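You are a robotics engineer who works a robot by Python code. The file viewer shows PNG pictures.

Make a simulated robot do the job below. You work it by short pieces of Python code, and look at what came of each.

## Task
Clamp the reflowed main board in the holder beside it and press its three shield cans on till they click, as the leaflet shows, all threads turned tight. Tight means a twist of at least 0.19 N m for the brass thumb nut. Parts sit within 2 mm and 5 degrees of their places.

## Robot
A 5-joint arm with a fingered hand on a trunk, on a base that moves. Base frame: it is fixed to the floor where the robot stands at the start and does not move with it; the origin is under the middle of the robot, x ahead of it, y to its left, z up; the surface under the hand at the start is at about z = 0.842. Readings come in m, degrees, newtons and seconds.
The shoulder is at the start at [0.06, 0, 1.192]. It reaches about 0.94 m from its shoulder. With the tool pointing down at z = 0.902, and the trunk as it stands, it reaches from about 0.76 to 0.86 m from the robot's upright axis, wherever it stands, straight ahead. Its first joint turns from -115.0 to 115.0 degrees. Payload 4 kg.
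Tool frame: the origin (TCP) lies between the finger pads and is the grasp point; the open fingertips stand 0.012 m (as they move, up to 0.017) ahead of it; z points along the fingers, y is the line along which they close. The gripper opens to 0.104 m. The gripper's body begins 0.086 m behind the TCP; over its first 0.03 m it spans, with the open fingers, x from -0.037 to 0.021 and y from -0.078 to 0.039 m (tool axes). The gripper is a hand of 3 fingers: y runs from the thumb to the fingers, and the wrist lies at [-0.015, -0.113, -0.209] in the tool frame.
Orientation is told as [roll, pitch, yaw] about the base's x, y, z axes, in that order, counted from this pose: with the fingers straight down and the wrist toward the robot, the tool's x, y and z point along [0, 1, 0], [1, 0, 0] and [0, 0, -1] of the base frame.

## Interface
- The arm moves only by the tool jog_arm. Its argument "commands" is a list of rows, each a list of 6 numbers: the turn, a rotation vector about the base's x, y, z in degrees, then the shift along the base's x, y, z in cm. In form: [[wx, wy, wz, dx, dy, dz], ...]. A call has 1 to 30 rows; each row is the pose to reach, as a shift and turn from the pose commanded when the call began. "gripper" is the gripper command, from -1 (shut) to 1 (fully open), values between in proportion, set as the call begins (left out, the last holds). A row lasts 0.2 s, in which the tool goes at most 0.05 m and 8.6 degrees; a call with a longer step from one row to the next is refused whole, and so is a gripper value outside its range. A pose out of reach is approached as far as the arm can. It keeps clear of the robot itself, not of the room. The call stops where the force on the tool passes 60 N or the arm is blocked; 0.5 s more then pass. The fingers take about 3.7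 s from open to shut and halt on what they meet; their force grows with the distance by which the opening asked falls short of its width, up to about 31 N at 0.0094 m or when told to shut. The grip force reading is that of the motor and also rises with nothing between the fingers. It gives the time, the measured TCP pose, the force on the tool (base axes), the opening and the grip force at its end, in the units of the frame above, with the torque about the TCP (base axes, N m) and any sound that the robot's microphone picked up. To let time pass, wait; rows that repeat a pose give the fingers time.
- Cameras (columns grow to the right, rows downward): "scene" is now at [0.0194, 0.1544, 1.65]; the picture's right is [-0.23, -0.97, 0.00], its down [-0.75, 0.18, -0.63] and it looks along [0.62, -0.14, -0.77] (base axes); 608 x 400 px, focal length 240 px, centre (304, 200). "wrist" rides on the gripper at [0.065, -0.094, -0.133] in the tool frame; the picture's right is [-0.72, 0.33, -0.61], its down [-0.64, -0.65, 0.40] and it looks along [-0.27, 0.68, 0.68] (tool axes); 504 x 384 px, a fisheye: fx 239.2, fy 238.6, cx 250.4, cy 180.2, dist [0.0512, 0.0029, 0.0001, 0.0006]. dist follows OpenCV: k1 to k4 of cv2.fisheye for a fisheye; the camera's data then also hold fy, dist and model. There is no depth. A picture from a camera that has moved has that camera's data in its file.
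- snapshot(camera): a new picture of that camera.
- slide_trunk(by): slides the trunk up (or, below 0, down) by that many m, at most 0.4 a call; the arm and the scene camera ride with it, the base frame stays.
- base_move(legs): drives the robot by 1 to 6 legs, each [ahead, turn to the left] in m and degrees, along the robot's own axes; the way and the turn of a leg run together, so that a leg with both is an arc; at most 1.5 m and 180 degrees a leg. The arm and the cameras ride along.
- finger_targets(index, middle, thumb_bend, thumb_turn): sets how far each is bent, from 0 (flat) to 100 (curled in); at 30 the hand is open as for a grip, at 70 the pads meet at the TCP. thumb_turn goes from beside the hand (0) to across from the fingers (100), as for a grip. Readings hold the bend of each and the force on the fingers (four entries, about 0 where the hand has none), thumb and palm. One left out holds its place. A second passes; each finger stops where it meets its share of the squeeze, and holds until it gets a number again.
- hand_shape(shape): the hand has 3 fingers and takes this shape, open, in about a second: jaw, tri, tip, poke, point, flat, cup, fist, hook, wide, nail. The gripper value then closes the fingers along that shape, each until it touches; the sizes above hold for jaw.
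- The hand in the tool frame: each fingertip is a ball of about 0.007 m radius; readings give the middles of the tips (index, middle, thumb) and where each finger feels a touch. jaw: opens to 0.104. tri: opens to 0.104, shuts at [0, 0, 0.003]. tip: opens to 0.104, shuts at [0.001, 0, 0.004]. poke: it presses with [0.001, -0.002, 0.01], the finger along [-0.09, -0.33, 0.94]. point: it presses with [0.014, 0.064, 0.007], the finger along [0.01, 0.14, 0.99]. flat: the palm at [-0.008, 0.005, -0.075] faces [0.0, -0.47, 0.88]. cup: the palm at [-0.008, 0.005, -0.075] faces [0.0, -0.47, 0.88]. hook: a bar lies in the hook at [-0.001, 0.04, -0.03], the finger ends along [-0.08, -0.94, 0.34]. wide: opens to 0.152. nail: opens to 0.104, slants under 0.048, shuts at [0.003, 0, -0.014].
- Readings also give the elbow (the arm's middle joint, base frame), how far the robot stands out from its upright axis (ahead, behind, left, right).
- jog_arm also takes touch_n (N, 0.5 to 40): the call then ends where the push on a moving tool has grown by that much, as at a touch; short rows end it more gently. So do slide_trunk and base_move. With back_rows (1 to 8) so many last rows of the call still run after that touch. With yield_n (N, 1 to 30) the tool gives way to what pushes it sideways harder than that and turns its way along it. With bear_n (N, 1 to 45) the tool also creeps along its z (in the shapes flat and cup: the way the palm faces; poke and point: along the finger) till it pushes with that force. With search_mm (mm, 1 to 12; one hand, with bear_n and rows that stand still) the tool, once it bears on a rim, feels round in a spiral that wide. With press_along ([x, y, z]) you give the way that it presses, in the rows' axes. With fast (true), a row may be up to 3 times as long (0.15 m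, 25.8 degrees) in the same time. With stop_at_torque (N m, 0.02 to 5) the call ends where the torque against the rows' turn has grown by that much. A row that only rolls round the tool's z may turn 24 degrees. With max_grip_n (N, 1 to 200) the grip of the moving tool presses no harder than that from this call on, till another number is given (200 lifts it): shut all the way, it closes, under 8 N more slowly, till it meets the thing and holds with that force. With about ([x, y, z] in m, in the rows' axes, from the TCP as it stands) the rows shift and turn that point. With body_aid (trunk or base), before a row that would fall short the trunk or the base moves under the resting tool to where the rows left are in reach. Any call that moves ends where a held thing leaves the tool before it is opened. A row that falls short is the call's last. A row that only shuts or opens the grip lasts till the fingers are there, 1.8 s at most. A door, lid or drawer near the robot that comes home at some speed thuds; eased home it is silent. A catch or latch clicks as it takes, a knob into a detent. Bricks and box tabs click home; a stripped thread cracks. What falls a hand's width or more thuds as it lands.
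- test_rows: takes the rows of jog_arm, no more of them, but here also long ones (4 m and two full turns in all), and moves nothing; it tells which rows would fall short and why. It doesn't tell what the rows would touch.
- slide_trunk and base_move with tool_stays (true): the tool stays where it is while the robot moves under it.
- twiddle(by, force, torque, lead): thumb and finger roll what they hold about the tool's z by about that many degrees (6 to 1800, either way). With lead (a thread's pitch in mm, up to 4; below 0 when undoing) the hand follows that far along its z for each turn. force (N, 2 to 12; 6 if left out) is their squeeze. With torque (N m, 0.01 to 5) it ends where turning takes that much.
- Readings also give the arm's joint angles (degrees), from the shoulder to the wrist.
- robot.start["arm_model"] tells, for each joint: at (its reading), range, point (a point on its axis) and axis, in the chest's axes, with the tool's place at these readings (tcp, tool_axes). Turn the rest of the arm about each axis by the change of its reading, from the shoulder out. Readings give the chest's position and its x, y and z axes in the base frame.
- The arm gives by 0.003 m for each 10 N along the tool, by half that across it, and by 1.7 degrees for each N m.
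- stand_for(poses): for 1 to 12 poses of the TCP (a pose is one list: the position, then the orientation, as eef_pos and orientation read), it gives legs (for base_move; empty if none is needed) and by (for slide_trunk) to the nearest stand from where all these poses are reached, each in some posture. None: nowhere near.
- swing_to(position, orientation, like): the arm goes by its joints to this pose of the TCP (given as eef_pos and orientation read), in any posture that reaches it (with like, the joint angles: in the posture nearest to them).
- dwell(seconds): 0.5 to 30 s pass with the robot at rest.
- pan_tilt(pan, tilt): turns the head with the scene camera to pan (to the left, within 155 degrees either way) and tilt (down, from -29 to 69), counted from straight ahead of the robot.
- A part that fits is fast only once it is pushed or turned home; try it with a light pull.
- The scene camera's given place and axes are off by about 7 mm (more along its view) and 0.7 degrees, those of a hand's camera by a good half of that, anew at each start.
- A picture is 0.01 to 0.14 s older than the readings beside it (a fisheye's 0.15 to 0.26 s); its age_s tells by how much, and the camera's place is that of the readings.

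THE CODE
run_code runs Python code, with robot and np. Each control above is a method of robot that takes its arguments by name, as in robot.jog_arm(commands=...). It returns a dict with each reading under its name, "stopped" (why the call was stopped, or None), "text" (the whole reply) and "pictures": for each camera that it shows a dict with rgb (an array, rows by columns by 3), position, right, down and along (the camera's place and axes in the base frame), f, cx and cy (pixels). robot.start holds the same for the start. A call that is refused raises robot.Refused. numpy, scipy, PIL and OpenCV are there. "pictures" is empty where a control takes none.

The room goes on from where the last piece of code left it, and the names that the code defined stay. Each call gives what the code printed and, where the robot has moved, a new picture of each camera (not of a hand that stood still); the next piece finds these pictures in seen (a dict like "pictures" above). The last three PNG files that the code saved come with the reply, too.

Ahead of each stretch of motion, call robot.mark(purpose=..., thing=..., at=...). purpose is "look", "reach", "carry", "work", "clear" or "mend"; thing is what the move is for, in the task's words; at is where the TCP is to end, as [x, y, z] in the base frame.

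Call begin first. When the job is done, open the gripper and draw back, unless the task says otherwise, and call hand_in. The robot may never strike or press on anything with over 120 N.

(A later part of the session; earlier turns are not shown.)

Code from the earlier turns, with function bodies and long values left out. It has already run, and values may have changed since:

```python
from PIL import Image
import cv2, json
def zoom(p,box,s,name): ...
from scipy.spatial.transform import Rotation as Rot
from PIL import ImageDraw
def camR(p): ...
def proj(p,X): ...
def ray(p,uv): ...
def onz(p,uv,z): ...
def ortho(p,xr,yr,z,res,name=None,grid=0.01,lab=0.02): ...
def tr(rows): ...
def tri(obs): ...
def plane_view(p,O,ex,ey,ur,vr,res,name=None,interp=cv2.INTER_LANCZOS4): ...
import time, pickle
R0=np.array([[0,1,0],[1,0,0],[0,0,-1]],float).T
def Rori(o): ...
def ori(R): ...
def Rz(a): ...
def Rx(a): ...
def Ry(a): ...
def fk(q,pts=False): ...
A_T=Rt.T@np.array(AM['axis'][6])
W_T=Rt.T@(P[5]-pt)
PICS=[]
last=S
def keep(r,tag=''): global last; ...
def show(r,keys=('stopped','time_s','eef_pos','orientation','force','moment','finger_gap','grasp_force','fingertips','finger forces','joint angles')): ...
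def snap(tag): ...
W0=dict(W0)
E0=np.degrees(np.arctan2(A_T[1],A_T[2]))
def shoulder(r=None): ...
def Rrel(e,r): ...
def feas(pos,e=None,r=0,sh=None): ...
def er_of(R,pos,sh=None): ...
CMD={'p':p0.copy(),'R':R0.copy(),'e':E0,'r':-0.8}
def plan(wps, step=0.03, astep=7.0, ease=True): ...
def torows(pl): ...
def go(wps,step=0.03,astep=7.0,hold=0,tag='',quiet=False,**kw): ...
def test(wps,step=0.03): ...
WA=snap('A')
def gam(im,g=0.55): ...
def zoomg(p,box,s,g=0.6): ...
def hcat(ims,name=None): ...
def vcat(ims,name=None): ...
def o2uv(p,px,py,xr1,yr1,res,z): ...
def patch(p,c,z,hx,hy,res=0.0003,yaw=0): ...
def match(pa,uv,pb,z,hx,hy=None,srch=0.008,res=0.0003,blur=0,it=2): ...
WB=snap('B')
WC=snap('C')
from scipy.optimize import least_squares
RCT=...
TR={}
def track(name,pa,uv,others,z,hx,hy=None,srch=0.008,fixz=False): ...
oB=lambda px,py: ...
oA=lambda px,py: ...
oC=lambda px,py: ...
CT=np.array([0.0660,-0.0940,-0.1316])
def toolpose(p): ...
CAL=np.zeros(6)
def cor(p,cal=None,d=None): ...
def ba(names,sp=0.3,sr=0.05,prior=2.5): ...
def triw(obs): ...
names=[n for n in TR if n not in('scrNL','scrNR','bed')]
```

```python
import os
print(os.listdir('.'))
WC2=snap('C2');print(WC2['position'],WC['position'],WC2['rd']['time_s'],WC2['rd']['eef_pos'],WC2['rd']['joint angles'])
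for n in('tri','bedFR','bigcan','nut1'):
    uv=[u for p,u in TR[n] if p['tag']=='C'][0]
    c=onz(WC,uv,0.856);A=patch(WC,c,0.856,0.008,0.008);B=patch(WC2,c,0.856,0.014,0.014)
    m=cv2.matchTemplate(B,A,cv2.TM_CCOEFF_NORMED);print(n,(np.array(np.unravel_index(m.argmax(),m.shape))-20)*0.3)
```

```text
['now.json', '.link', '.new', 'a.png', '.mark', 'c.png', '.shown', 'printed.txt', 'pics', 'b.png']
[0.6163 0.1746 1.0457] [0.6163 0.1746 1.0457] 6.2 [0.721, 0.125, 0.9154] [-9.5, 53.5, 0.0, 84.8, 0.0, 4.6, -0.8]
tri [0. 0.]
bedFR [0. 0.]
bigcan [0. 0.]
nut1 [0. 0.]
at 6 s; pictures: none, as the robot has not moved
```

```python
PICS.pop()
r=keep(robot.dwell(seconds=0.5));show(r)
WC2=snap('C2');print(WC2['position'],WC['position'],WC2['rd']['time_s'],WC2['rd']['eef_pos'],WC2['rd']['joint angles'])
def shift(pa,pb,c,hx,hy=None,srch=0.006,res=0.0003,yaw=0):
    hy=hy or hx;n=int(srch/res)
    A=patch(pa,c,c[2],hx,hy,res,yaw);B=patch(pb,c,c[2],hx+n*res,hy+n*res,res,yaw)
    m=cv2.matchTemplate(B,A,cv2.TM_CCOEFF_NORMED);i,j=np.unravel_index(m.argmax(),m.shape)
    i=min(max(i,1),m.shape[0]-2);j=min(max(j,1),m.shape[1]-2)
    di=(m[i-1,j]-m[i+1,j])/(2*(m[i-1,j]-2*m[i,j]+m[i+1,j]));dj=(m[i,j-1]-m[i,j+1])/(2*(m[i,j-1]-2*m[i,j]+m[i,j+1]))
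    return Rz(yaw)@np.array([-(i+di-n)*res,-(j+dj-n)*res,0]),float(m.max())
for n in('tri','bedFR','bigcan','nut1'):
    uv=[u for p,u in TR[n] if p['tag']=='C'][0]
    s,sc=shift(WC,WC2,onz(WC,uv,0.856),0.008);print(n,(s*1000).round(2),sc)
```

```text
stopped None | time_s 6.7 | eef_pos [0.7194, 0.1248, 0.913] | orientation [-0.5, 0.1, 10.2] | force [0.3, 0.0, 0.3] | moment [0.04, 0.02, -0.02] | finger_gap 0.0515 | grasp_force 0.0 | fingertips [[-0.0009, 0.033, -0.0106], [-0.0084, -0.0043, -0.0467], [0.0002, -0.0339, -0.0115]] | finger forces [0.0, 0.0, 0.0, 0.1, 0.0, 0.0] | joint angles [-9.5, 53.5, 0.0, 85.0, 0.0, 4.5, -0.9]
  extra: {'mean force': [-0.19, 0.04, 0.11]}
[0.6155 0.174  1.0453] [0.6163 0.1746 1.0457] 6.7 [0.7194, 0.1248, 0.913] [-9.5, 53.5, 0.0, 85.0, 0.0, 4.5, -0.9]
tri [ 0.09 -1.79  0.  ] 0.9940178990364075
bedFR [-0.05 -1.89  0.  ] 0.9980453252792358
bigcan [ 0.29 -2.6   0.  ] 0.513521134853363
nut1 [ 0.49 -2.4   0.  ] 0.9911421537399292
at 7 s; pictures: scene, wrist
```

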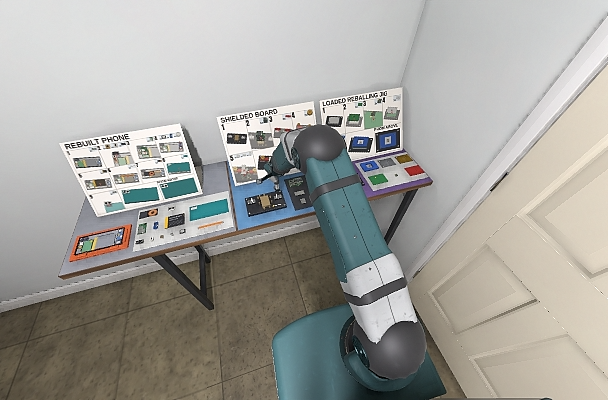

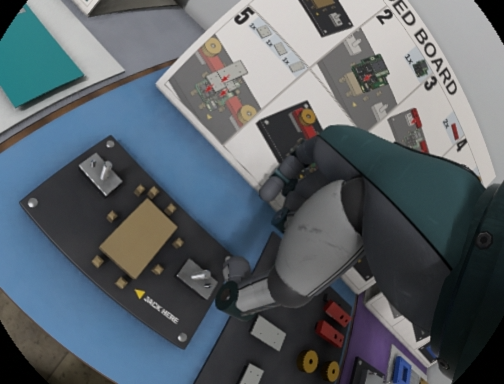

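```python
C1=dict(seen['scene'])
robot.mark(purpose='look',thing='floor beside the table',at=[0.72,0.125,0.915])
r=keep(robot.pan_tilt(pan=65,tilt=62));time.sleep(0.3)
C2=robot.snapshot(camera='scene')['pictures']['scene']
hcat([ortho(C2,(-0.8,1.1),(0.0,1.7),0.0,0.0025,None,0.1,0.2),ortho(C1,(-0.8,1.1),(-0.9,0.8),0.0,0.0025,None,0.1,0.2)],'a.png')
zoom(C1,(130,150,480,400),3.5,'b.png')
```

```text
at 9 s; pictures: scene, wrist, a.png, b.png
```

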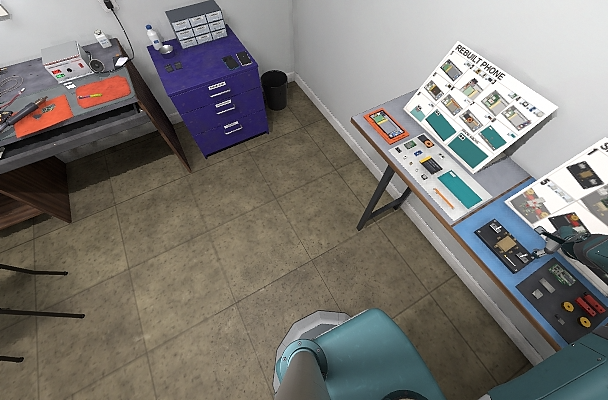

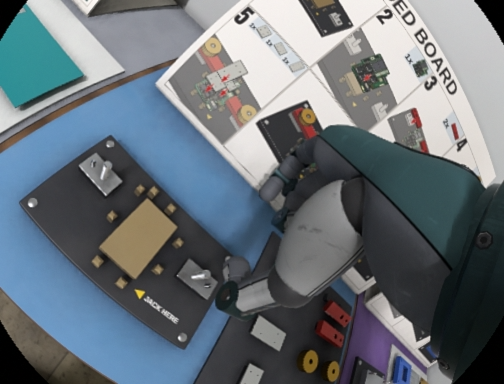

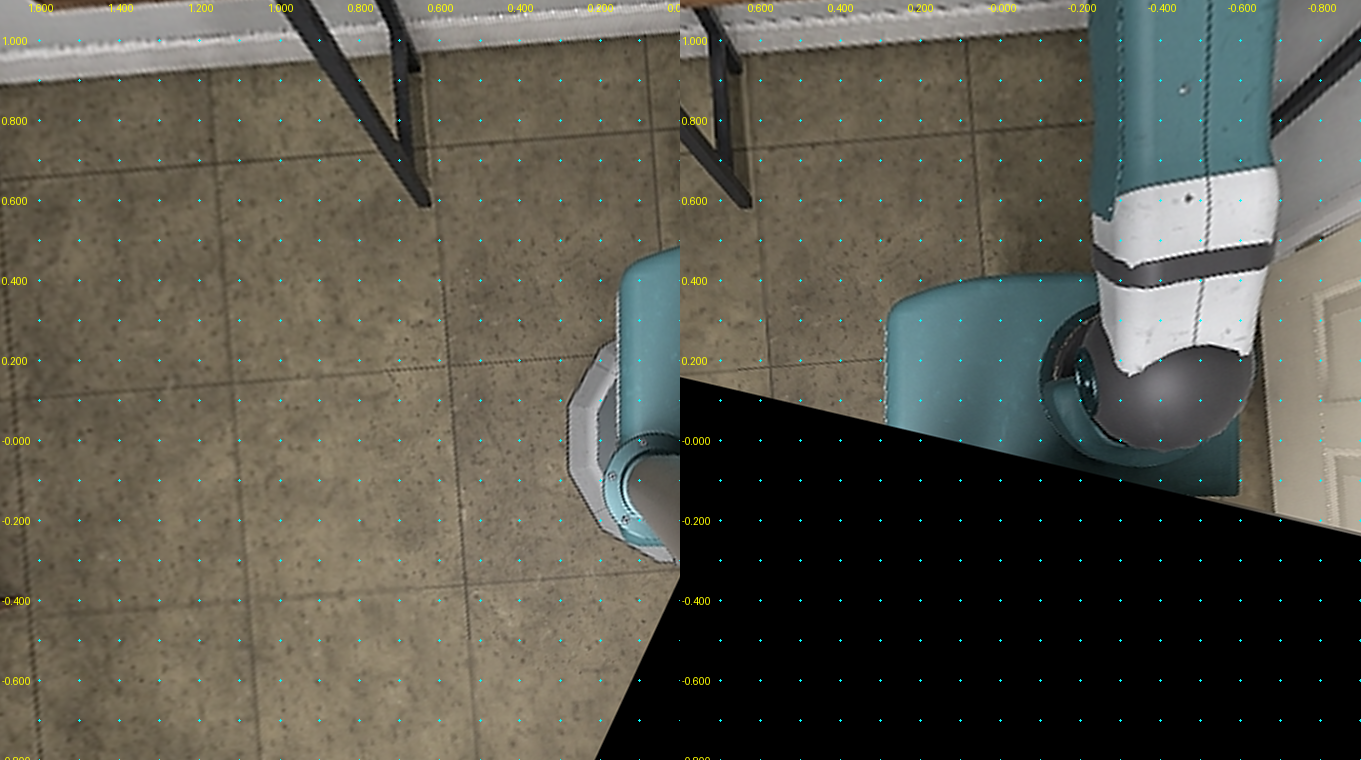

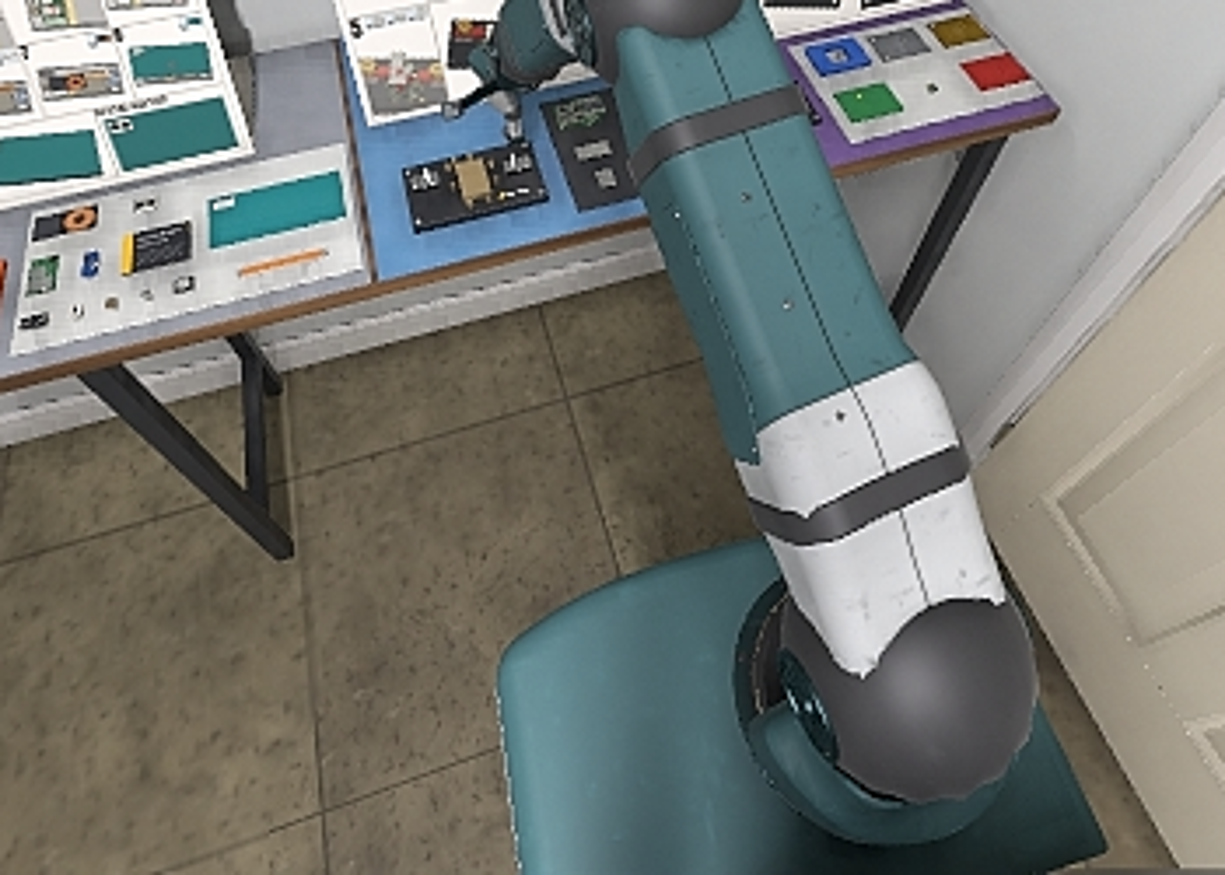

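```python
for n in list(TR):
    for i,(p,uv) in enumerate(TR[n]):
        if p['tag']=='C':
            if n=='bigcan': TR[n].pop(i);break
            c=onz(WC,uv,0.857);s,sc=shift(WC,WC2,c,0.008);TR[n][i]=(WC2,proj(WC2,c+s))
PICS=[W0,WA,WB,WC2]
LOOSE={'A':(2.0,0.3),'B':(1.5,0.3)}
def ba(names,sp=0.4,sr=0.07,prior=2.5,extra=None,verbose=True,x0=None):
    tags=sorted({p['tag'] for n in names for p,_ in TR[n]})
    PB={p['tag']:p for n in names for p,_ in TR[n]}
    sg=np.array([[LOOSE.get(t,(sp,sr))[1]]*3+[LOOSE.get(t,(sp,sr))[0]]*3 for t in tags])
    def f(x):
        cs={t:cor(PB[t],x[:6],x[6+6*i:12+6*i]) for i,t in enumerate(tags)};res=[]
        for n in names:
            obs=[(cs[p['tag']],uv) for p,uv in TR[n]];X=triw(obs)
            for p,uv in obs: res+=list((proj(p,X)-uv)/0.15)
        d=x[6:].reshape(-1,6)
        return np.r_[res,x[:3]/0.5,x[3:6]/prior,(d/sg).ravel(),extra(x[:6]) if extra else []]
    s=least_squares(f,np.zeros(6+6*len(tags)))
    print('cal',s.x[:6].round(2),'sd',np.sqrt(np.diag(np.linalg.inv(s.jac.T@s.jac)))[:6].round(2),'cost',s.cost)
    D={t:s.x[6+6*i:12+6*i] for i,t in enumerate(tags)};PT={}
    for t in tags: print(t,D[t].round(2))
    for n in names:
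        obs=[(cor(p,s.x[:6],D[p['tag']]),uv) for p,uv in TR[n]];X=triw(obs);PT[n]=X
        if verbose: print(n,X.round(4),[tuple(np.round(proj(p,X)-uv,1).tolist()) for p,uv in obs])
    return s.x[:6],D,PT
c2,D2,PT=ba(names)
V={p['tag']:cor(p,c2,D2[p['tag']]) for p in PICS}
hcat([zoomg(WA,(0,20,100,120),7,0.7),zoomg(W0,(85,75,175,165),7.7,0.7)],'a.png')
zoomg(WC2,(70,140,230,310),7,0.7).save('b.png')
# fingertips against their readings
def circ(p,c,rad,n=60):
    d=c-p['position'];L=np.linalg.norm(d);d/=L;u=np.cross(d,[0,0,1.]);u/=np.linalg.norm(u);v=np.cross(d,u)
    t=np.linspace(0,2*np.pi,n);rr=rad*L/np.sqrt(L*L-rad*rad)
    return proj(p,c+rr*(np.cos(t)[:,None]*u+np.sin(t)[:,None]*v))
def tipsview(p,box,s,rad=0.007):
    im=zoomg(p,box,s);d=ImageDraw.Draw(im);t,R=toolpose(p)
    for k in (0,2):
        c=t+R@np.array(p['rd']['fingertips'][k]);uv=(circ(p,c,rad)-box[:2])*s
        for a in uv: d.ellipse([a[0]-1,a[1]-1,a[0]+1,a[1]+1],fill=(0,255,0))
    return im
hcat([tipsview(cor(WC2,c2),(200,140,320,320),6),tipsview(cor(WB,c2),(200,140,320,320),6)],'c.png')
```

```text
cal [ 0.13 -0.21  0.36 -2.87  1.68  0.05] sd [0.21 0.23 0.26 2.26 2.18 2.5 ] cost 16.64506027411031
A [ 0.02  0.17  0.46 -1.48  0.79  4.02]
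B [ 0.23  0.06 -0.04 -2.23 -0.17  1.06]
C2 [ 0.05 -0.02 -0.02  0.22  0.26 -0.1 ]
start [-0.07  0.02 -0.   -0.   -0.27 -0.14]
board [0.7666 0.0155 0.8573] [(-0.0, -0.0), (0.0, 0.0), (-0.0, -0.0)]
bigcan [0.6962 0.0142 0.8579] [(-0.0, -0.0), (0.0, 0.0), (-0.0, 0.1)]
medcan [0.6483 0.0085 0.8573] [(0.0, 0.0), (-0.0, -0.0)]
medcanFR [ 6.617e-01 -6.000e-04  8.583e-01] [(0.0, 0.0), (-0.0, -0.0), (0.0, 0.1)]
small [ 0.6538 -0.0764  0.8518] [(-0.0, -0.0), (0.1, 0.2), (-0.0, -0.2)]
nut1 [ 0.6973 -0.0533  0.8645] [(0.0, 0.1), (-0.0, -0.1), (-0.0, -0.0), (-0.0, -0.0)]
nut2 [ 0.704  -0.1017  0.8647] [(-0.0, -0.0), (0.0, 0.0), (-0.0, 0.0)]
matFL [0.8026 0.0651 0.8474] [(-0.0, -0.0), (0.0, 0.1), (-0.0, -0.1)]
matNL [0.6118 0.0509 0.8469] [(0.0, 0.0), (-0.0, -0.0)]
c1h [ 0.7437 -0.0818  0.866 ] [(0.0, 0.0), (-0.2, -0.2), (0.2, 0.2)]
c2h [ 0.777  -0.0889  0.8612] [(0.0, 0.0), (-0.0, -0.0)]
tri [0.6486 0.1372 0.8585] [(-0.1, 0.0), (-0.0, 0.0), (0.1, -0.0)]
text [0.6502 0.1157 0.8585] [(-0.0, -0.0), (-0.0, 0.0), (0.1, -0.0)]
bedFR [0.7072 0.1513 0.8661] [(-0.0, 0.0), (0.0, -0.0), (-0.0, 0.0)]
bedFL [0.7045 0.1857 0.8659] [(0.1, -0.0), (-0.0, -0.0), (-0.2, 0.1)]
at 9 s; pictures: a.png, b.png, c.png
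```

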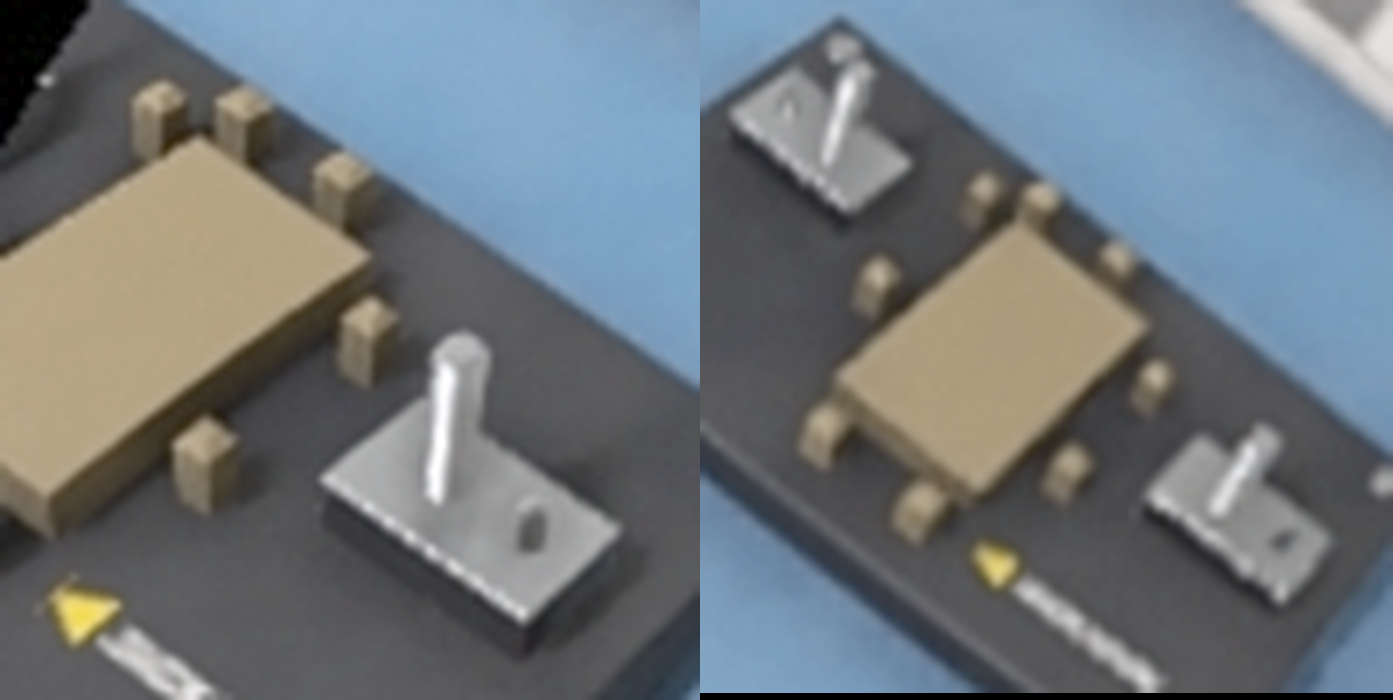

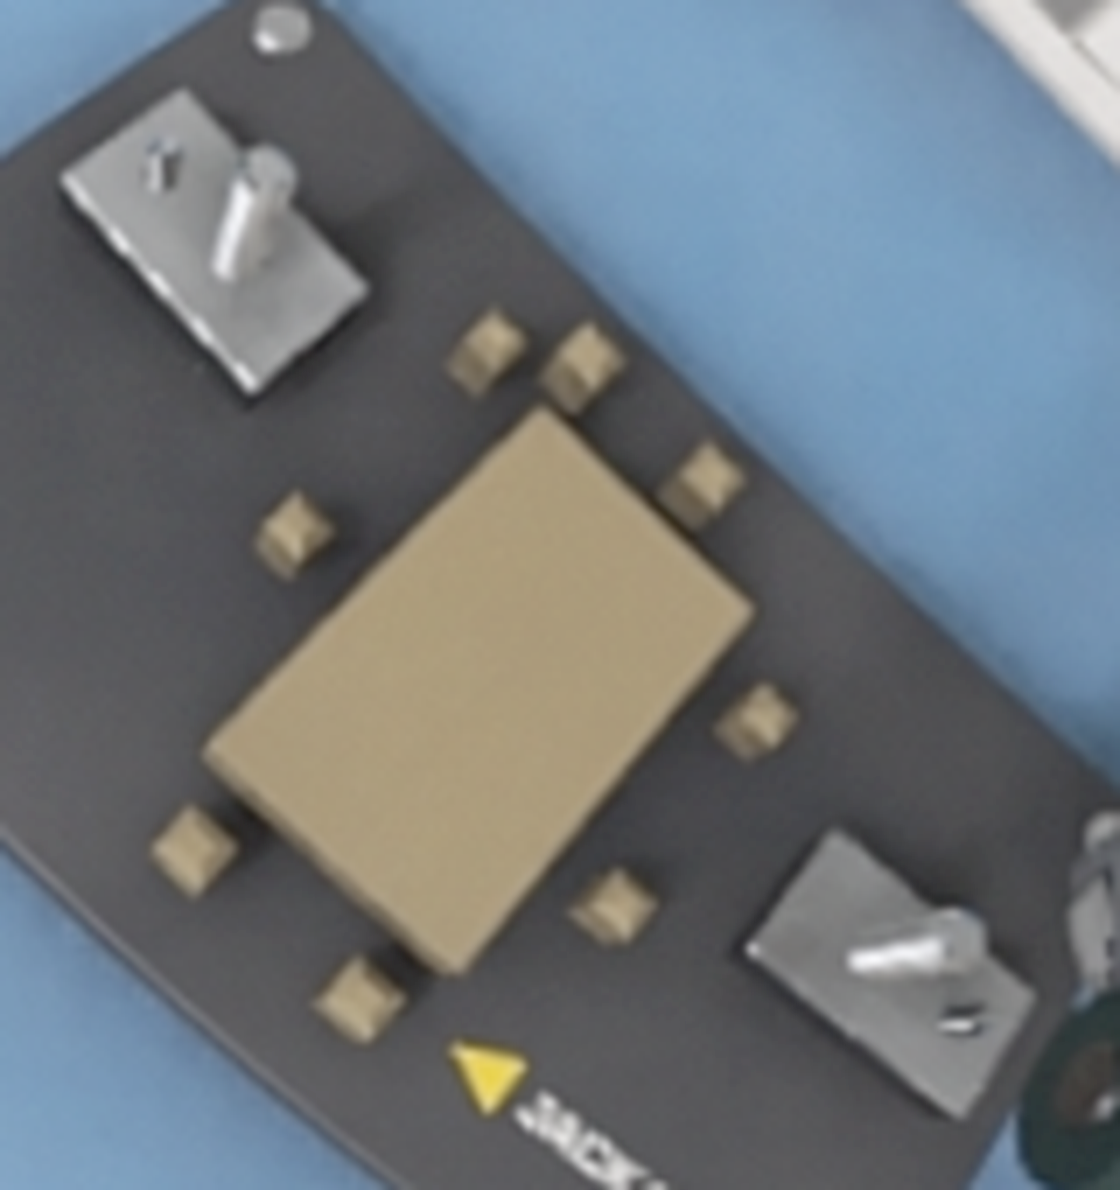

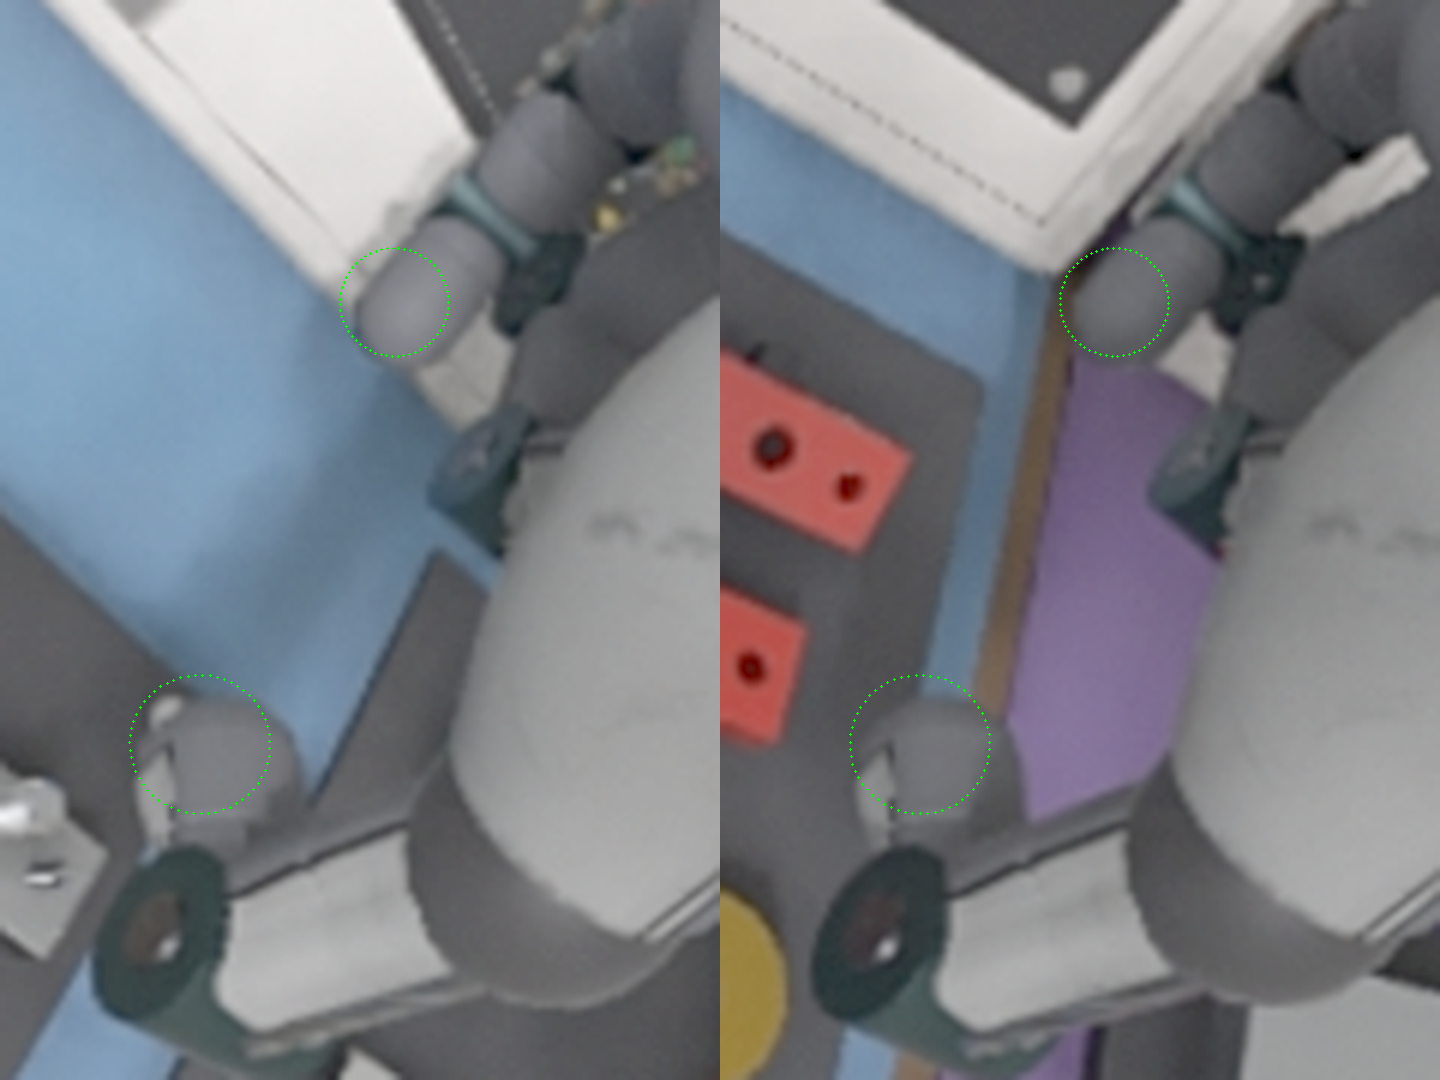

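```python
def tipres(cal):
    p=cor(WC2,cal);t,R=toolpose(p)
    a=proj(p,t+R@np.array([-0.0005,0.0325,-0.011]))-np.array([268,192.7])
    b=proj(p,t+R@np.array([-0.0002,-0.0335,-0.011]))-np.array([235.3,267.0])
    return np.r_[a/1.2,b/1.5]
c2,D2,PT=ba(names,extra=tipres,verbose=False)
print({k:v.round(4).tolist() for k,v in PT.items()})
CAL=c2.copy()
V={p['tag']:cor(p,c2,D2[p['tag']]) for p in PICS}
def fview(p,O,R,ur,vr,res=0.0001,grid=0.005,g=0.7,marks=(),lab=2):
    # view of the plane through O spanned by R[:,0] (up in picture) and R[:,1] (left); labels in mm
    if np.isscalar(R): R=Rz(R)
    us=ur[1]-res*(np.arange(round((ur[1]-ur[0])/res))+.5);vs=vr[1]-res*(np.arange(round((vr[1]-vr[0])/res))+.5)
    X=np.array(O)+us[:,None,None]*R[:,0]+vs[None,:,None]*R[:,1]
    uv=(proj(p,X)-0.5).astype(np.float32)
    im=gam(Image.fromarray(cv2.remap(p['rgb'],uv[...,0],uv[...,1],cv2.INTER_LANCZOS4)),g);d=ImageDraw.Draw(im)
    if grid:
        for u in np.arange(np.ceil(ur[0]/grid),ur[1]/grid):
            for v in np.arange(np.ceil(vr[0]/grid),vr[1]/grid):
                i=(ur[1]-u*grid)/res;j=(vr[1]-v*grid)/res;d.ellipse([j-1,i-1,j+1,i+1],fill=(0,255,255) if u and v else (255,0,255))
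            if u%lab==0:d.text((2,(ur[1]-u*grid)/res-5),'%g'%round(u*grid*1000,1),fill=(255,255,0))
        for v in np.arange(np.ceil(vr[0]/grid),vr[1]/grid):
            if v%lab==0:d.text(((vr[1]-v*grid)/res-6,2),'%g'%round(v*grid*1000,1),fill=(255,255,0))
    for poly,col in marks:
        d.line([((vr[1]-v)/res,(ur[1]-u)/res) for u,v in poly],fill=col,width=1)
    return im
from scipy.ndimage import map_coordinates
def edge_pts(p,A,B,n=12,w=2.5,ch=None,sign=0,m=0.15):
    # sub-pixel edge points along the projected 3D segment A-B
    img=p['rgb'].astype(float)@(np.array(ch) if ch is not None else np.ones(3)/3)
    out=[]
    for t in np.linspace(m,1-m,n):
        X=A+(B-A)*t;uv=proj(p,X);d=proj(p,X+(B-A)*0.01)-uv;d/=np.linalg.norm(d);nn=np.array([-d[1],d[0]])
        if not(3<uv[0]<501 and 3<uv[1]<381): continue
        s=np.arange(-w-1,w+1.01,0.1)
        v=np.mean([map_coordinates(img[max(0,int(uv[1])-12):int(uv[1])+13,max(0,int(uv[0])-12):int(uv[0])+13],[uv[1]-.5+s*nn[1]+k*d[1]-max(0,int(uv[1])-12),uv[0]-.5+s*nn[0]+k*d[0]-max(0,int(uv[0])-12)],order=3,mode='nearest') for k in(-1,0,1)],0)
        g=np.gradient(v,s);g=g*sign if sign else np.abs(g)
        i=10+g[10:-10].argmax()
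        if g[i]<4 or i in(10,len(s)-11): continue
        sl=slice(i-10,i+11);ww=np.clip(g[sl]-0.5*g[i],0,None);s0=(ww*s[sl]).sum()/ww.sum()
        out.append((t,uv+s0*nn,nn,g[i]))
    return out
def fit_edges(model,x0,views,sig,iters=3,w=2.5,n=10,ch=None,verbose=True):
    # model(x,tag)-> list of (A,B[,sign[,ch]]) segments; sig: prior sd of each parameter
    x=np.array(x0,float);x0=np.array(x0,float);sig=np.array(sig,float)
    for it in range(iters):
        obs=[]
        for p in views:
            for k,sg in enumerate(model(x,p['tag'])):
                if sg is None: continue
                e=edge_pts(p,sg[0],sg[1],n if len(sg)<5 else sg[4],w if it==0 else min(w,1.5),sg[3] if len(sg)>3 and sg[3] is not None else ch,sg[2] if len(sg)>2 else 0)
                if e: obs.append((p,k,np.array([a[0] for a in e]),np.array([a[1] for a in e]),np.array([a[2] for a in e])))
        def f(y):
            xx=x0+y*sig;res=[];M={p['tag']:model(xx,p['tag']) for p in views}
            for p,k,t,uv,nn in obs:
                A,B=M[p['tag']][k][:2];res.append(((proj(p,A+(B-A)*t[:,None])-uv)*nn).sum(1)/0.2)
            return np.r_[np.concatenate(res),y]
        s=least_squares(f,(x-x0)/sig,loss='soft_l1');x=x0+s.x*sig
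    r=s.fun[:-len(x)]*0.2
    if verbose: print('n',len(r),'rms px %.2f'%np.sqrt(np.mean(r**2)),'x',np.round(x,4).tolist(),'sd',np.round(np.sqrt(np.diag(np.linalg.inv(s.jac.T@s.jac)))*sig,4).tolist())
    return x
def rect(c,R,a,b,sign=0):
    if np.isscalar(R): R=Rz(R)
    Pn=[np.array(c)+R@np.array([su*a/2,sv*b/2,0]) for su,sv in((1,1),(1,-1),(-1,-1),(-1,1))]
    return [(Pn[i],Pn[(i+1)%4],sign) for i in range(4)]   # far, right, near, left; sign +1: brighter inside
mrect=lambda x,tag:rect(x[:3],x[3],x[4],x[5],1)
bed=fit_edges(mrect,[0.677,0.171,PT['bedFR'][2],3.7,0.055,0.0345],[V['C2'],V['A'],V['start']],[.01,.01,.005,3,.01,.01],w=4)
big=fit_edges(mrect,[*PT['bigcan'],3.7,0.0205,0.0425],[V['B'],V['A'],V['start']],[.01,.01,.005,3,.01,.01])
med=fit_edges(mrect,[*PT['medcan'],3.7,0.026,0.020],[V['A'],V['start']],[.01,.01,.001,3,.01,.01])
sml=fit_edges(mrect,[*PT['small'],3.7,0.0137,0.015],[V['B'],V['start']],[.01,.01,.001,3,.01,.01])
fview(V['C2'],bed[:3]+[0,0,0.002],bed[3],(-0.05,0.05),(-0.08,0.08),0.00011).save('a.png')
fview(V['B'],PT['board']-[0,0,0.0015],bed[3]-90,(-0.05,0.05),(-0.04,0.04),0.00011).save('b.png')
```

```text
cal [ 0.07 -0.16  0.43 -1.21  2.67  0.66] sd [0.19 0.22 0.24 1.1  1.27 1.64] cost 17.25790667493257
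A [ 0.02  0.17  0.46 -1.61  1.01  4.04]
B [ 0.26  0.09 -0.04 -2.31  0.23  1.05]
C2 [ 0.05 -0.02 -0.02  0.24  0.27 -0.1 ]
start [-0.07  0.02 -0.01 -0.01 -0.32 -0.14]
{'board': [0.7675, 0.0176, 0.8567], 'bigcan': [0.6972, 0.0163, 0.8573], 'medcan': [0.6492, 0.0104, 0.8566], 'medcanFR': [0.6627, 0.0014, 0.8576], 'small': [0.6549, -0.0745, 0.8511], 'nut1': [0.6984, -0.0512, 0.8639], 'nut2': [0.7052, -0.0996, 0.8641], 'matFL': [0.8035, 0.0673, 0.8467], 'matNL': [0.6127, 0.0528, 0.8463], 'c1h': [0.7448, -0.0796, 0.8653], 'c2h': [0.7781, -0.0867, 0.8606], 'tri': [0.6493, 0.1391, 0.8579], 'text': [0.651, 0.1176, 0.8579], 'bedFR': [0.7079, 0.1533, 0.8655], 'bedFL': [0.7052, 0.1877, 0.8653]}
n 106 rms px 0.28 x [0.6791, 0.1687, 0.8653, 4.4428, 0.0548, 0.0342] sd [0.0001, 0.0, 0.0001, 0.1274, 0.0001, 0.0001]
n 118 rms px 0.18 x [0.6972, 0.0162, 0.8569, 4.3324, 0.0206, 0.0424] sd [0.0, 0.0, 0.0001, 0.1678, 0.0001, 0.0001]
n 80 rms px 0.08 x [0.6496, 0.0104, 0.8562, 4.4173, 0.0264, 0.0199] sd [0.0002, 0.0, 0.0003, 0.2719, 0.0001, 0.0001]
n 80 rms px 0.12 x [0.6547, -0.0747, 0.8505, 4.3168, 0.0131, 0.0143] sd [0.0, 0.0001, 0.0001, 0.42, 0.0001, 0.0001]
at 9 s; pictures: a.png, b.png
```

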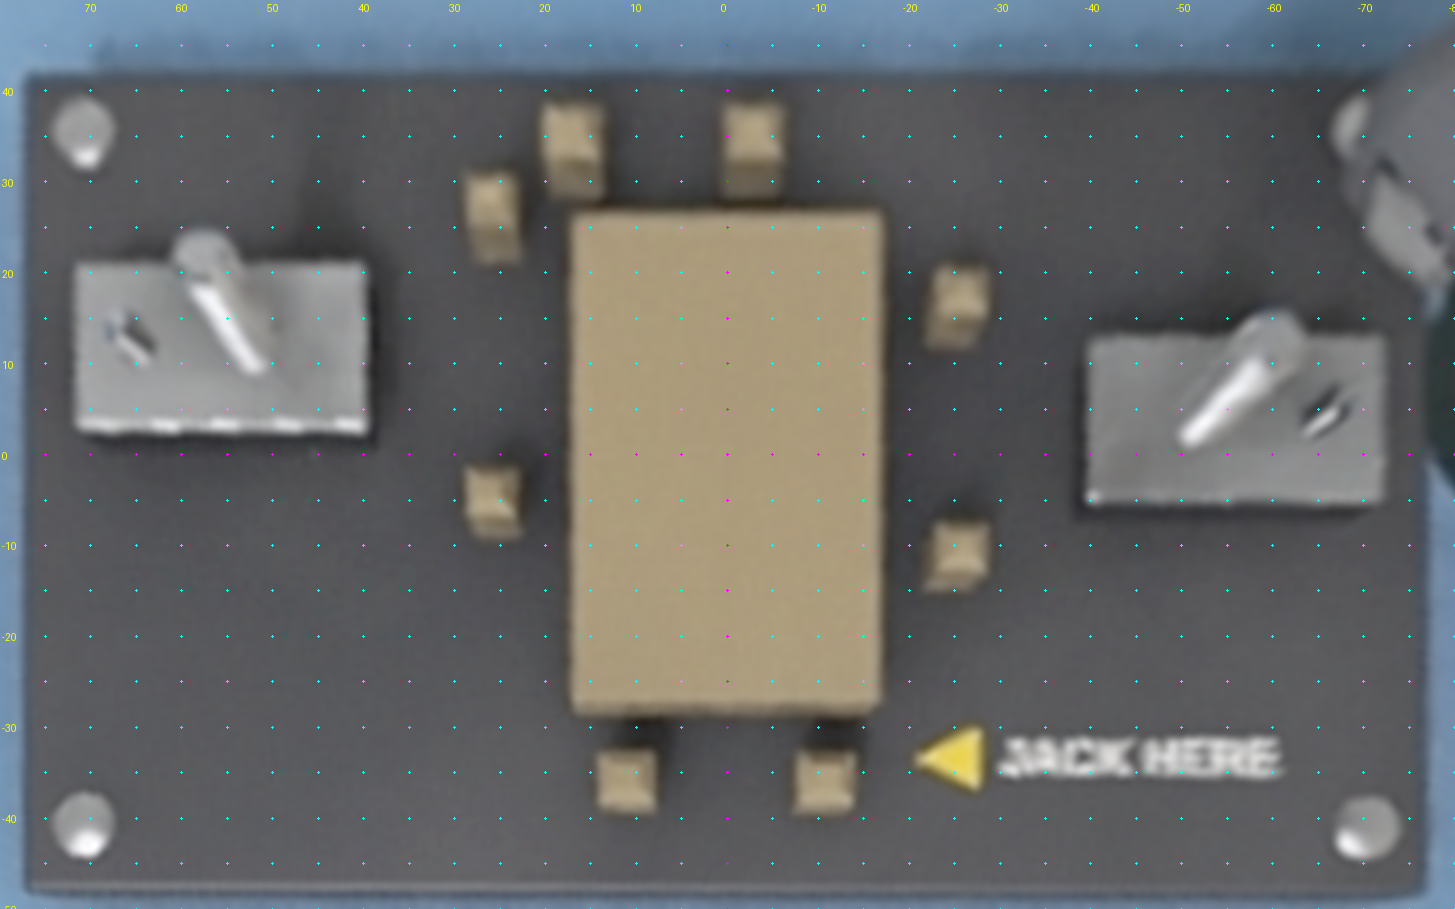

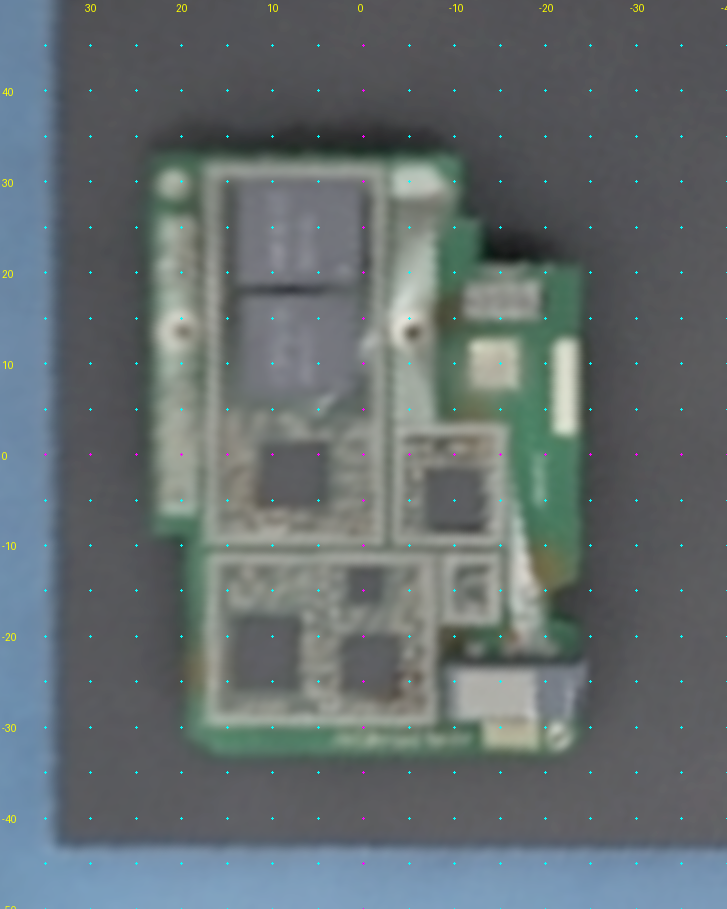

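```python
YAW=4.3
def base_now(r=None):
    r=r or last;c=np.array(r['chest position']);a=r['chest axes'][0]
    return np.array([c[0],c[1],np.degrees(np.arctan2(a[1],a[0]))])
def leg_end(b,d,t):
    h=np.radians(b[2]);tt=np.radians(t);ch=d*np.sinc(tt/2/np.pi)
    return np.array([b[0]+ch*np.cos(h+tt/2),b[1]+ch*np.sin(h+tt/2),b[2]+t])
def sh_of(b): return np.array([b[0]+0.06*np.cos(np.radians(b[2])),b[1]+0.06*np.sin(np.radians(b[2])),1.1928])
def sweep(legs,tcp=None,b=None,n=4):
    b=base_now() if b is None else b;tcp=CMD['p'] if tcp is None else np.array(tcp)
    rel=Rz(-b[2])@(tcp-np.array([b[0],b[1],0]))
    for d,t in legs:
        for k in range(1,n+1):
            q=leg_end(b,d*k/n,t*k/n);T=Rz(q[2])@rel+[q[0],q[1],0]
            print('base',q.round(3),'tcp',T.round(3),'leg %.3f'%np.hypot(q[0]-0.595,q[1]-0.635),'edge %.3f'%(0.585-0.075*q[1]-q[0]))
        b=q
    return b
def grasp_R(c,pos,sh=None,beta=0):
    # tool with closing line at azimuth c (dipping by beta), leaned about that line as the arm needs
    sh=shoulder() if sh is None else sh
    def mk(ph): return Rz(c)@Ry(beta)@Rx(ph)@R0
    def f(ph):
        R=mk(ph);w=(np.array(pos)+R@W_T-sh)[:2];a=(R@A_T)[:2];return (w[0]*a[1]-w[1]*a[0])/np.linalg.norm(w)
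    from scipy.optimize import brentq
    ph=brentq(f,-70,70);R=mk(ph);e,r,th=er_of(R,pos,sh)
    return R,ph,e,r,th
b0=base_now();tgt=np.array([0.245,0.60,48.0])
def f(x):
    q=leg_end(leg_end(b0,0.08,x[0]),x[1],x[2]);return (q-tgt)*[100,100,1]
s=least_squares(f,[95,0.6,-45]);legs=[[0.08,float(s.x[0])],[float(s.x[1]),float(s.x[2])]];print(legs)
ride=np.array([0.06+0.47*np.cos(np.radians(-88)),0.47*np.sin(np.radians(-88)),0.98])
bL=sweep(legs,ride)
G=np.array([0.771,0.018,0.858]);R,ph,e,r_,th=grasp_R(YAW-85,G,sh_of(bL));print(ph,e,r_,th,np.linalg.norm((G-sh_of(bL))[:2]),np.linalg.norm(G+R@W_T-sh_of(bL)))
wps=[(0.06+rr*np.cos(np.radians(a)),rr*np.sin(np.radians(a)),z,E0+(e-E0)*k,r_*k) for a,rr,z,k in((-5,0.60,0.96,.2),(-25,0.54,0.98,.4),(-45,0.50,0.98,.6),(-67,0.48,0.98,.8),(-88,0.47,0.98,1))]
test(wps,0.045);print(len(plan(wps,0.045)))
```

```text
[[0.08, 92.60982254597481], [0.5976173773067295, -44.6098225459748]]
base [1.9000e-02 4.0000e-03 2.3152e+01] tcp [ 0.274 -0.398  0.98 ] leg 0.855 edge 0.566
base [3.5000e-02 1.5000e-02 4.6305e+01] tcp [ 0.428 -0.253  0.98 ] leg 0.835 edge 0.549
base [4.6000e-02 3.2000e-02 6.9457e+01] tcp [ 0.512 -0.061  0.98 ] leg 0.816 edge 0.537
base [4.900e-02 5.100e-02 9.261e+01] tcp [0.514 0.15  0.98 ] leg 0.799 edge 0.532
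base [5.6000e-02 2.0000e-01 8.1457e+01] tcp [0.532 0.207 0.98 ] leg 0.692 edge 0.514
base [ 0.093  0.345 70.305] tcp [0.561 0.26  0.98 ] leg 0.580 edge 0.466
base [ 0.156  0.48  59.152] tcp [0.599 0.306 0.98 ] leg 0.465 edge 0.393
base [ 0.245  0.6   48.   ] tcp [0.646 0.343 0.98 ] leg 0.352 edge 0.295
21.727223377022206 42.103605126052926 33.514736819172555 -54.53209036407587 0.792884424577737 0.6662441272108952
every row is in reach
fingertips at the last pose, as now bent (base frame): [[0.058, -0.497, 0.989], [0.056, -0.455, 1.02], [0.089, -0.438, 0.99]]
24
at 9 s; pictures: scene, wrist
```

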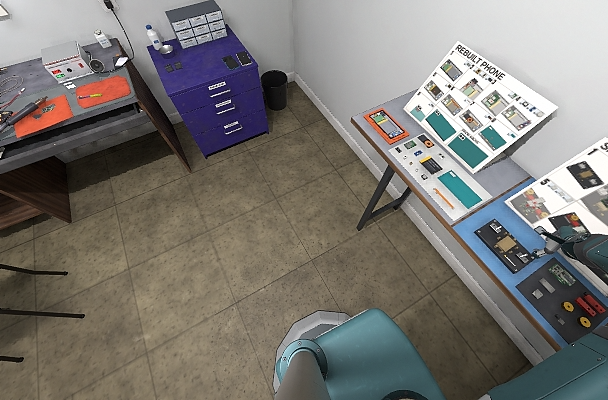

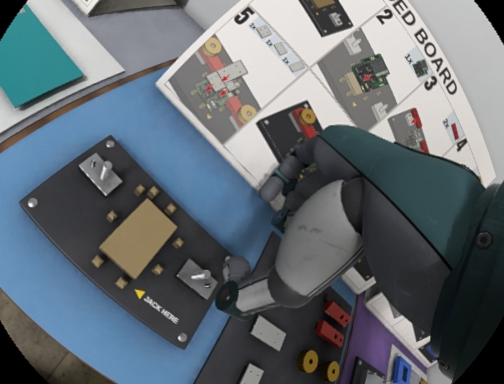

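```python
def drive(legs,**kw):
    b0=base_now();z0=last['chest position'][2]
    exp=b0
    for d,t in legs: exp=leg_end(exp,d,t)
    r=keep(robot.base_move(legs=[[float(a),float(b)] for a,b in legs],**kw),'drive');b1=base_now()
    dR=Rz(b1[2]-b0[2])
    CMD['p']=dR@(CMD['p']-[b0[0],b0[1],0])+[b1[0],b1[1],0];CMD['R']=dR@CMD['R']
    show(r);print('  base',b1.round(4),'planned',exp.round(4),r['robot x, y, heading'],r['chest position'],'cmd',CMD['p'].round(4),ori(CMD['R']).round(2))
    return r
tgt=np.array([0.232,0.595,48.0])
s=least_squares(f,[95,0.6,-45]);legs=[[0.08,float(s.x[0])],[float(s.x[1]),float(s.x[2])]]
robot.mark(purpose='reach',thing='main board',at=[0.771,0.018,0.862])
r=go(wps,0.045,7.5,gripper=0.65)
if not r['stopped']: r=drive(legs)
```

```text
stopped None | time_s 13.9 | eef_pos [0.0773, -0.4705, 0.9793] | orientation [21.6, 0.3, -117.9] | force [-0.4, 0.3, 0.1] | moment [-0.04, -0.02, 0.03] | finger_gap 0.0842 | grasp_force 0.1 | fingertips [[0.0001, 0.0499, 0.004], [-0.0084, -0.0043, -0.0467], [0.0003, -0.0503, 0.003]] | finger forces [0.1, 0.1, 0.1, 0.1, 0.0, 0.1] | joint angles [91.8, 23.4, 0.0, 136.1, 0.0, -21.3, 33.5]
  extra: {"joints allow a turn about the tool's z of": [0.0, 0.0]}
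  cmd [ 0.0764 -0.4697  0.98  ] [  21.73    0.   -117.99]
stopped None | time_s 21.8 | eef_pos [0.6429, 0.3454, 0.9792] | orientation [21.5, 0.3, -70.8] | force [-0.3, 0.1, -0.4] | moment [0.02, 0.0, 0.0] | finger_gap 0.0842 | grasp_force 0.1 | fingertips [[0.0001, 0.0499, 0.004], [-0.0084, -0.0043, -0.0467], [0.0003, -0.0503, 0.003]] | finger forces [0.1, 0.0, 0.0, 0.0, 0.1, 0.0] | joint angles [91.9, 23.5, 0.0, 136.2, 0.0, -21.4, 33.4]
  base [ 0.2454  0.6087 46.9978] planned [ 0.232   0.5948 48.    ] [0.2497, 0.6111, 47.1] [0.2454, 0.6087, 1.1918] cmd [0.6412 0.3451 0.98  ] [ 21.73   0.   -70.99]
at 22 s; pictures: scene, wrist
```

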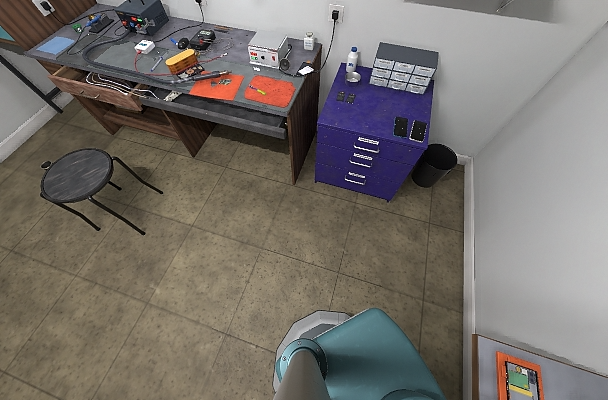

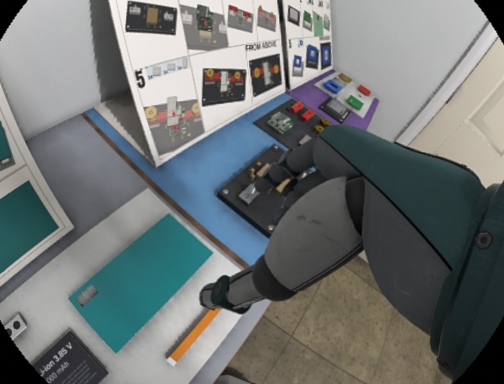

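```python
def look(tag,dw=0.5):
    if dw: keep(robot.dwell(seconds=dw),'dwell')
    p=snap(tag);p['cmd']=(CMD['p'].copy(),CMD['R'].copy());return p
robot.mark(purpose='reach',thing='main board',at=[0.771,0.018,0.862])
keep(robot.pan_tilt(pan=-85,tilt=50))
WD=look('D',0)
keep(robot.hand_shape(shape='tip'))
G=np.array([0.771,0.018,0.90]);R,ph,e,r_,th=grasp_R(YAW-85,G);print(ph,e,r_,th)
r=go([(0.71,0.13,0.935,e,r_)],0.035,gripper=0.6)
WE=look('E')
r=go([(*G,e,r_)],0.03)
WF=look('F')
gam(ortho(cor(WE),(0.61,0.77),(0.06,0.28),0.865,0.0002,None,0.02,0.02),0.7).save('a.png')
gam(ortho(cor(WF),(0.62,0.82),(-0.06,0.24),0.856,0.00025,None,0.02,0.02),0.7).save('b.png')
```

```text
21.309413959993957 41.92071384950395 32.953461515986874 -54.94912151308437
stopped None | time_s 27.3 | eef_pos [0.711, 0.1295, 0.9346] | orientation [21.0, 0.8, -79.5] | force [0.5, 0.7, -0.6] | moment [-0.02, -0.02, 0.01] | finger_gap 0.0829 | grasp_force 0.0 | fingertips [[-0.0001, 0.0477, 0.0032], [-0.0084, -0.0043, -0.0467], [0.0002, -0.0497, 0.0026]] | finger forces [0.0, 0.1, 0.0, 0.0, 0.1, 0.0] | joint angles [100.7, 50.1, 0.0, 91.6, 0.0, -2.9, 32.9]
  extra: {"joints allow a turn about the tool's z of": [0.0, 0.0]}
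  cmd [0.71  0.13  0.935] [ 21.31   0.   -79.47]
stopped None | time_s 29.2 | eef_pos [0.7741, 0.0192, 0.8998] | orientation [20.8, 0.6, -80.6] | force [0.1, 0.0, 0.7] | moment [-0.03, 0.0, -0.04] | finger_gap 0.0829 | grasp_force 0.0 | fingertips [[-0.0001, 0.0477, 0.0032], [-0.0084, -0.0043, -0.0467], [0.0002, -0.0497, 0.0026]] | finger forces [0.1, 0.0, 0.0, 0.0, 0.1, 0.0] | joint angles [101.8, 75.0, 0.0, 46.5, 0.0, 17.4, 32.8]
  extra: {"joints allow a turn about the tool's z of": [0.0, 0.0]}
  cmd [0.771 0.018 0.9  ] [ 21.31   0.   -80.7 ]
at 30 s; pictures: scene, wrist, a.png, b.png
```

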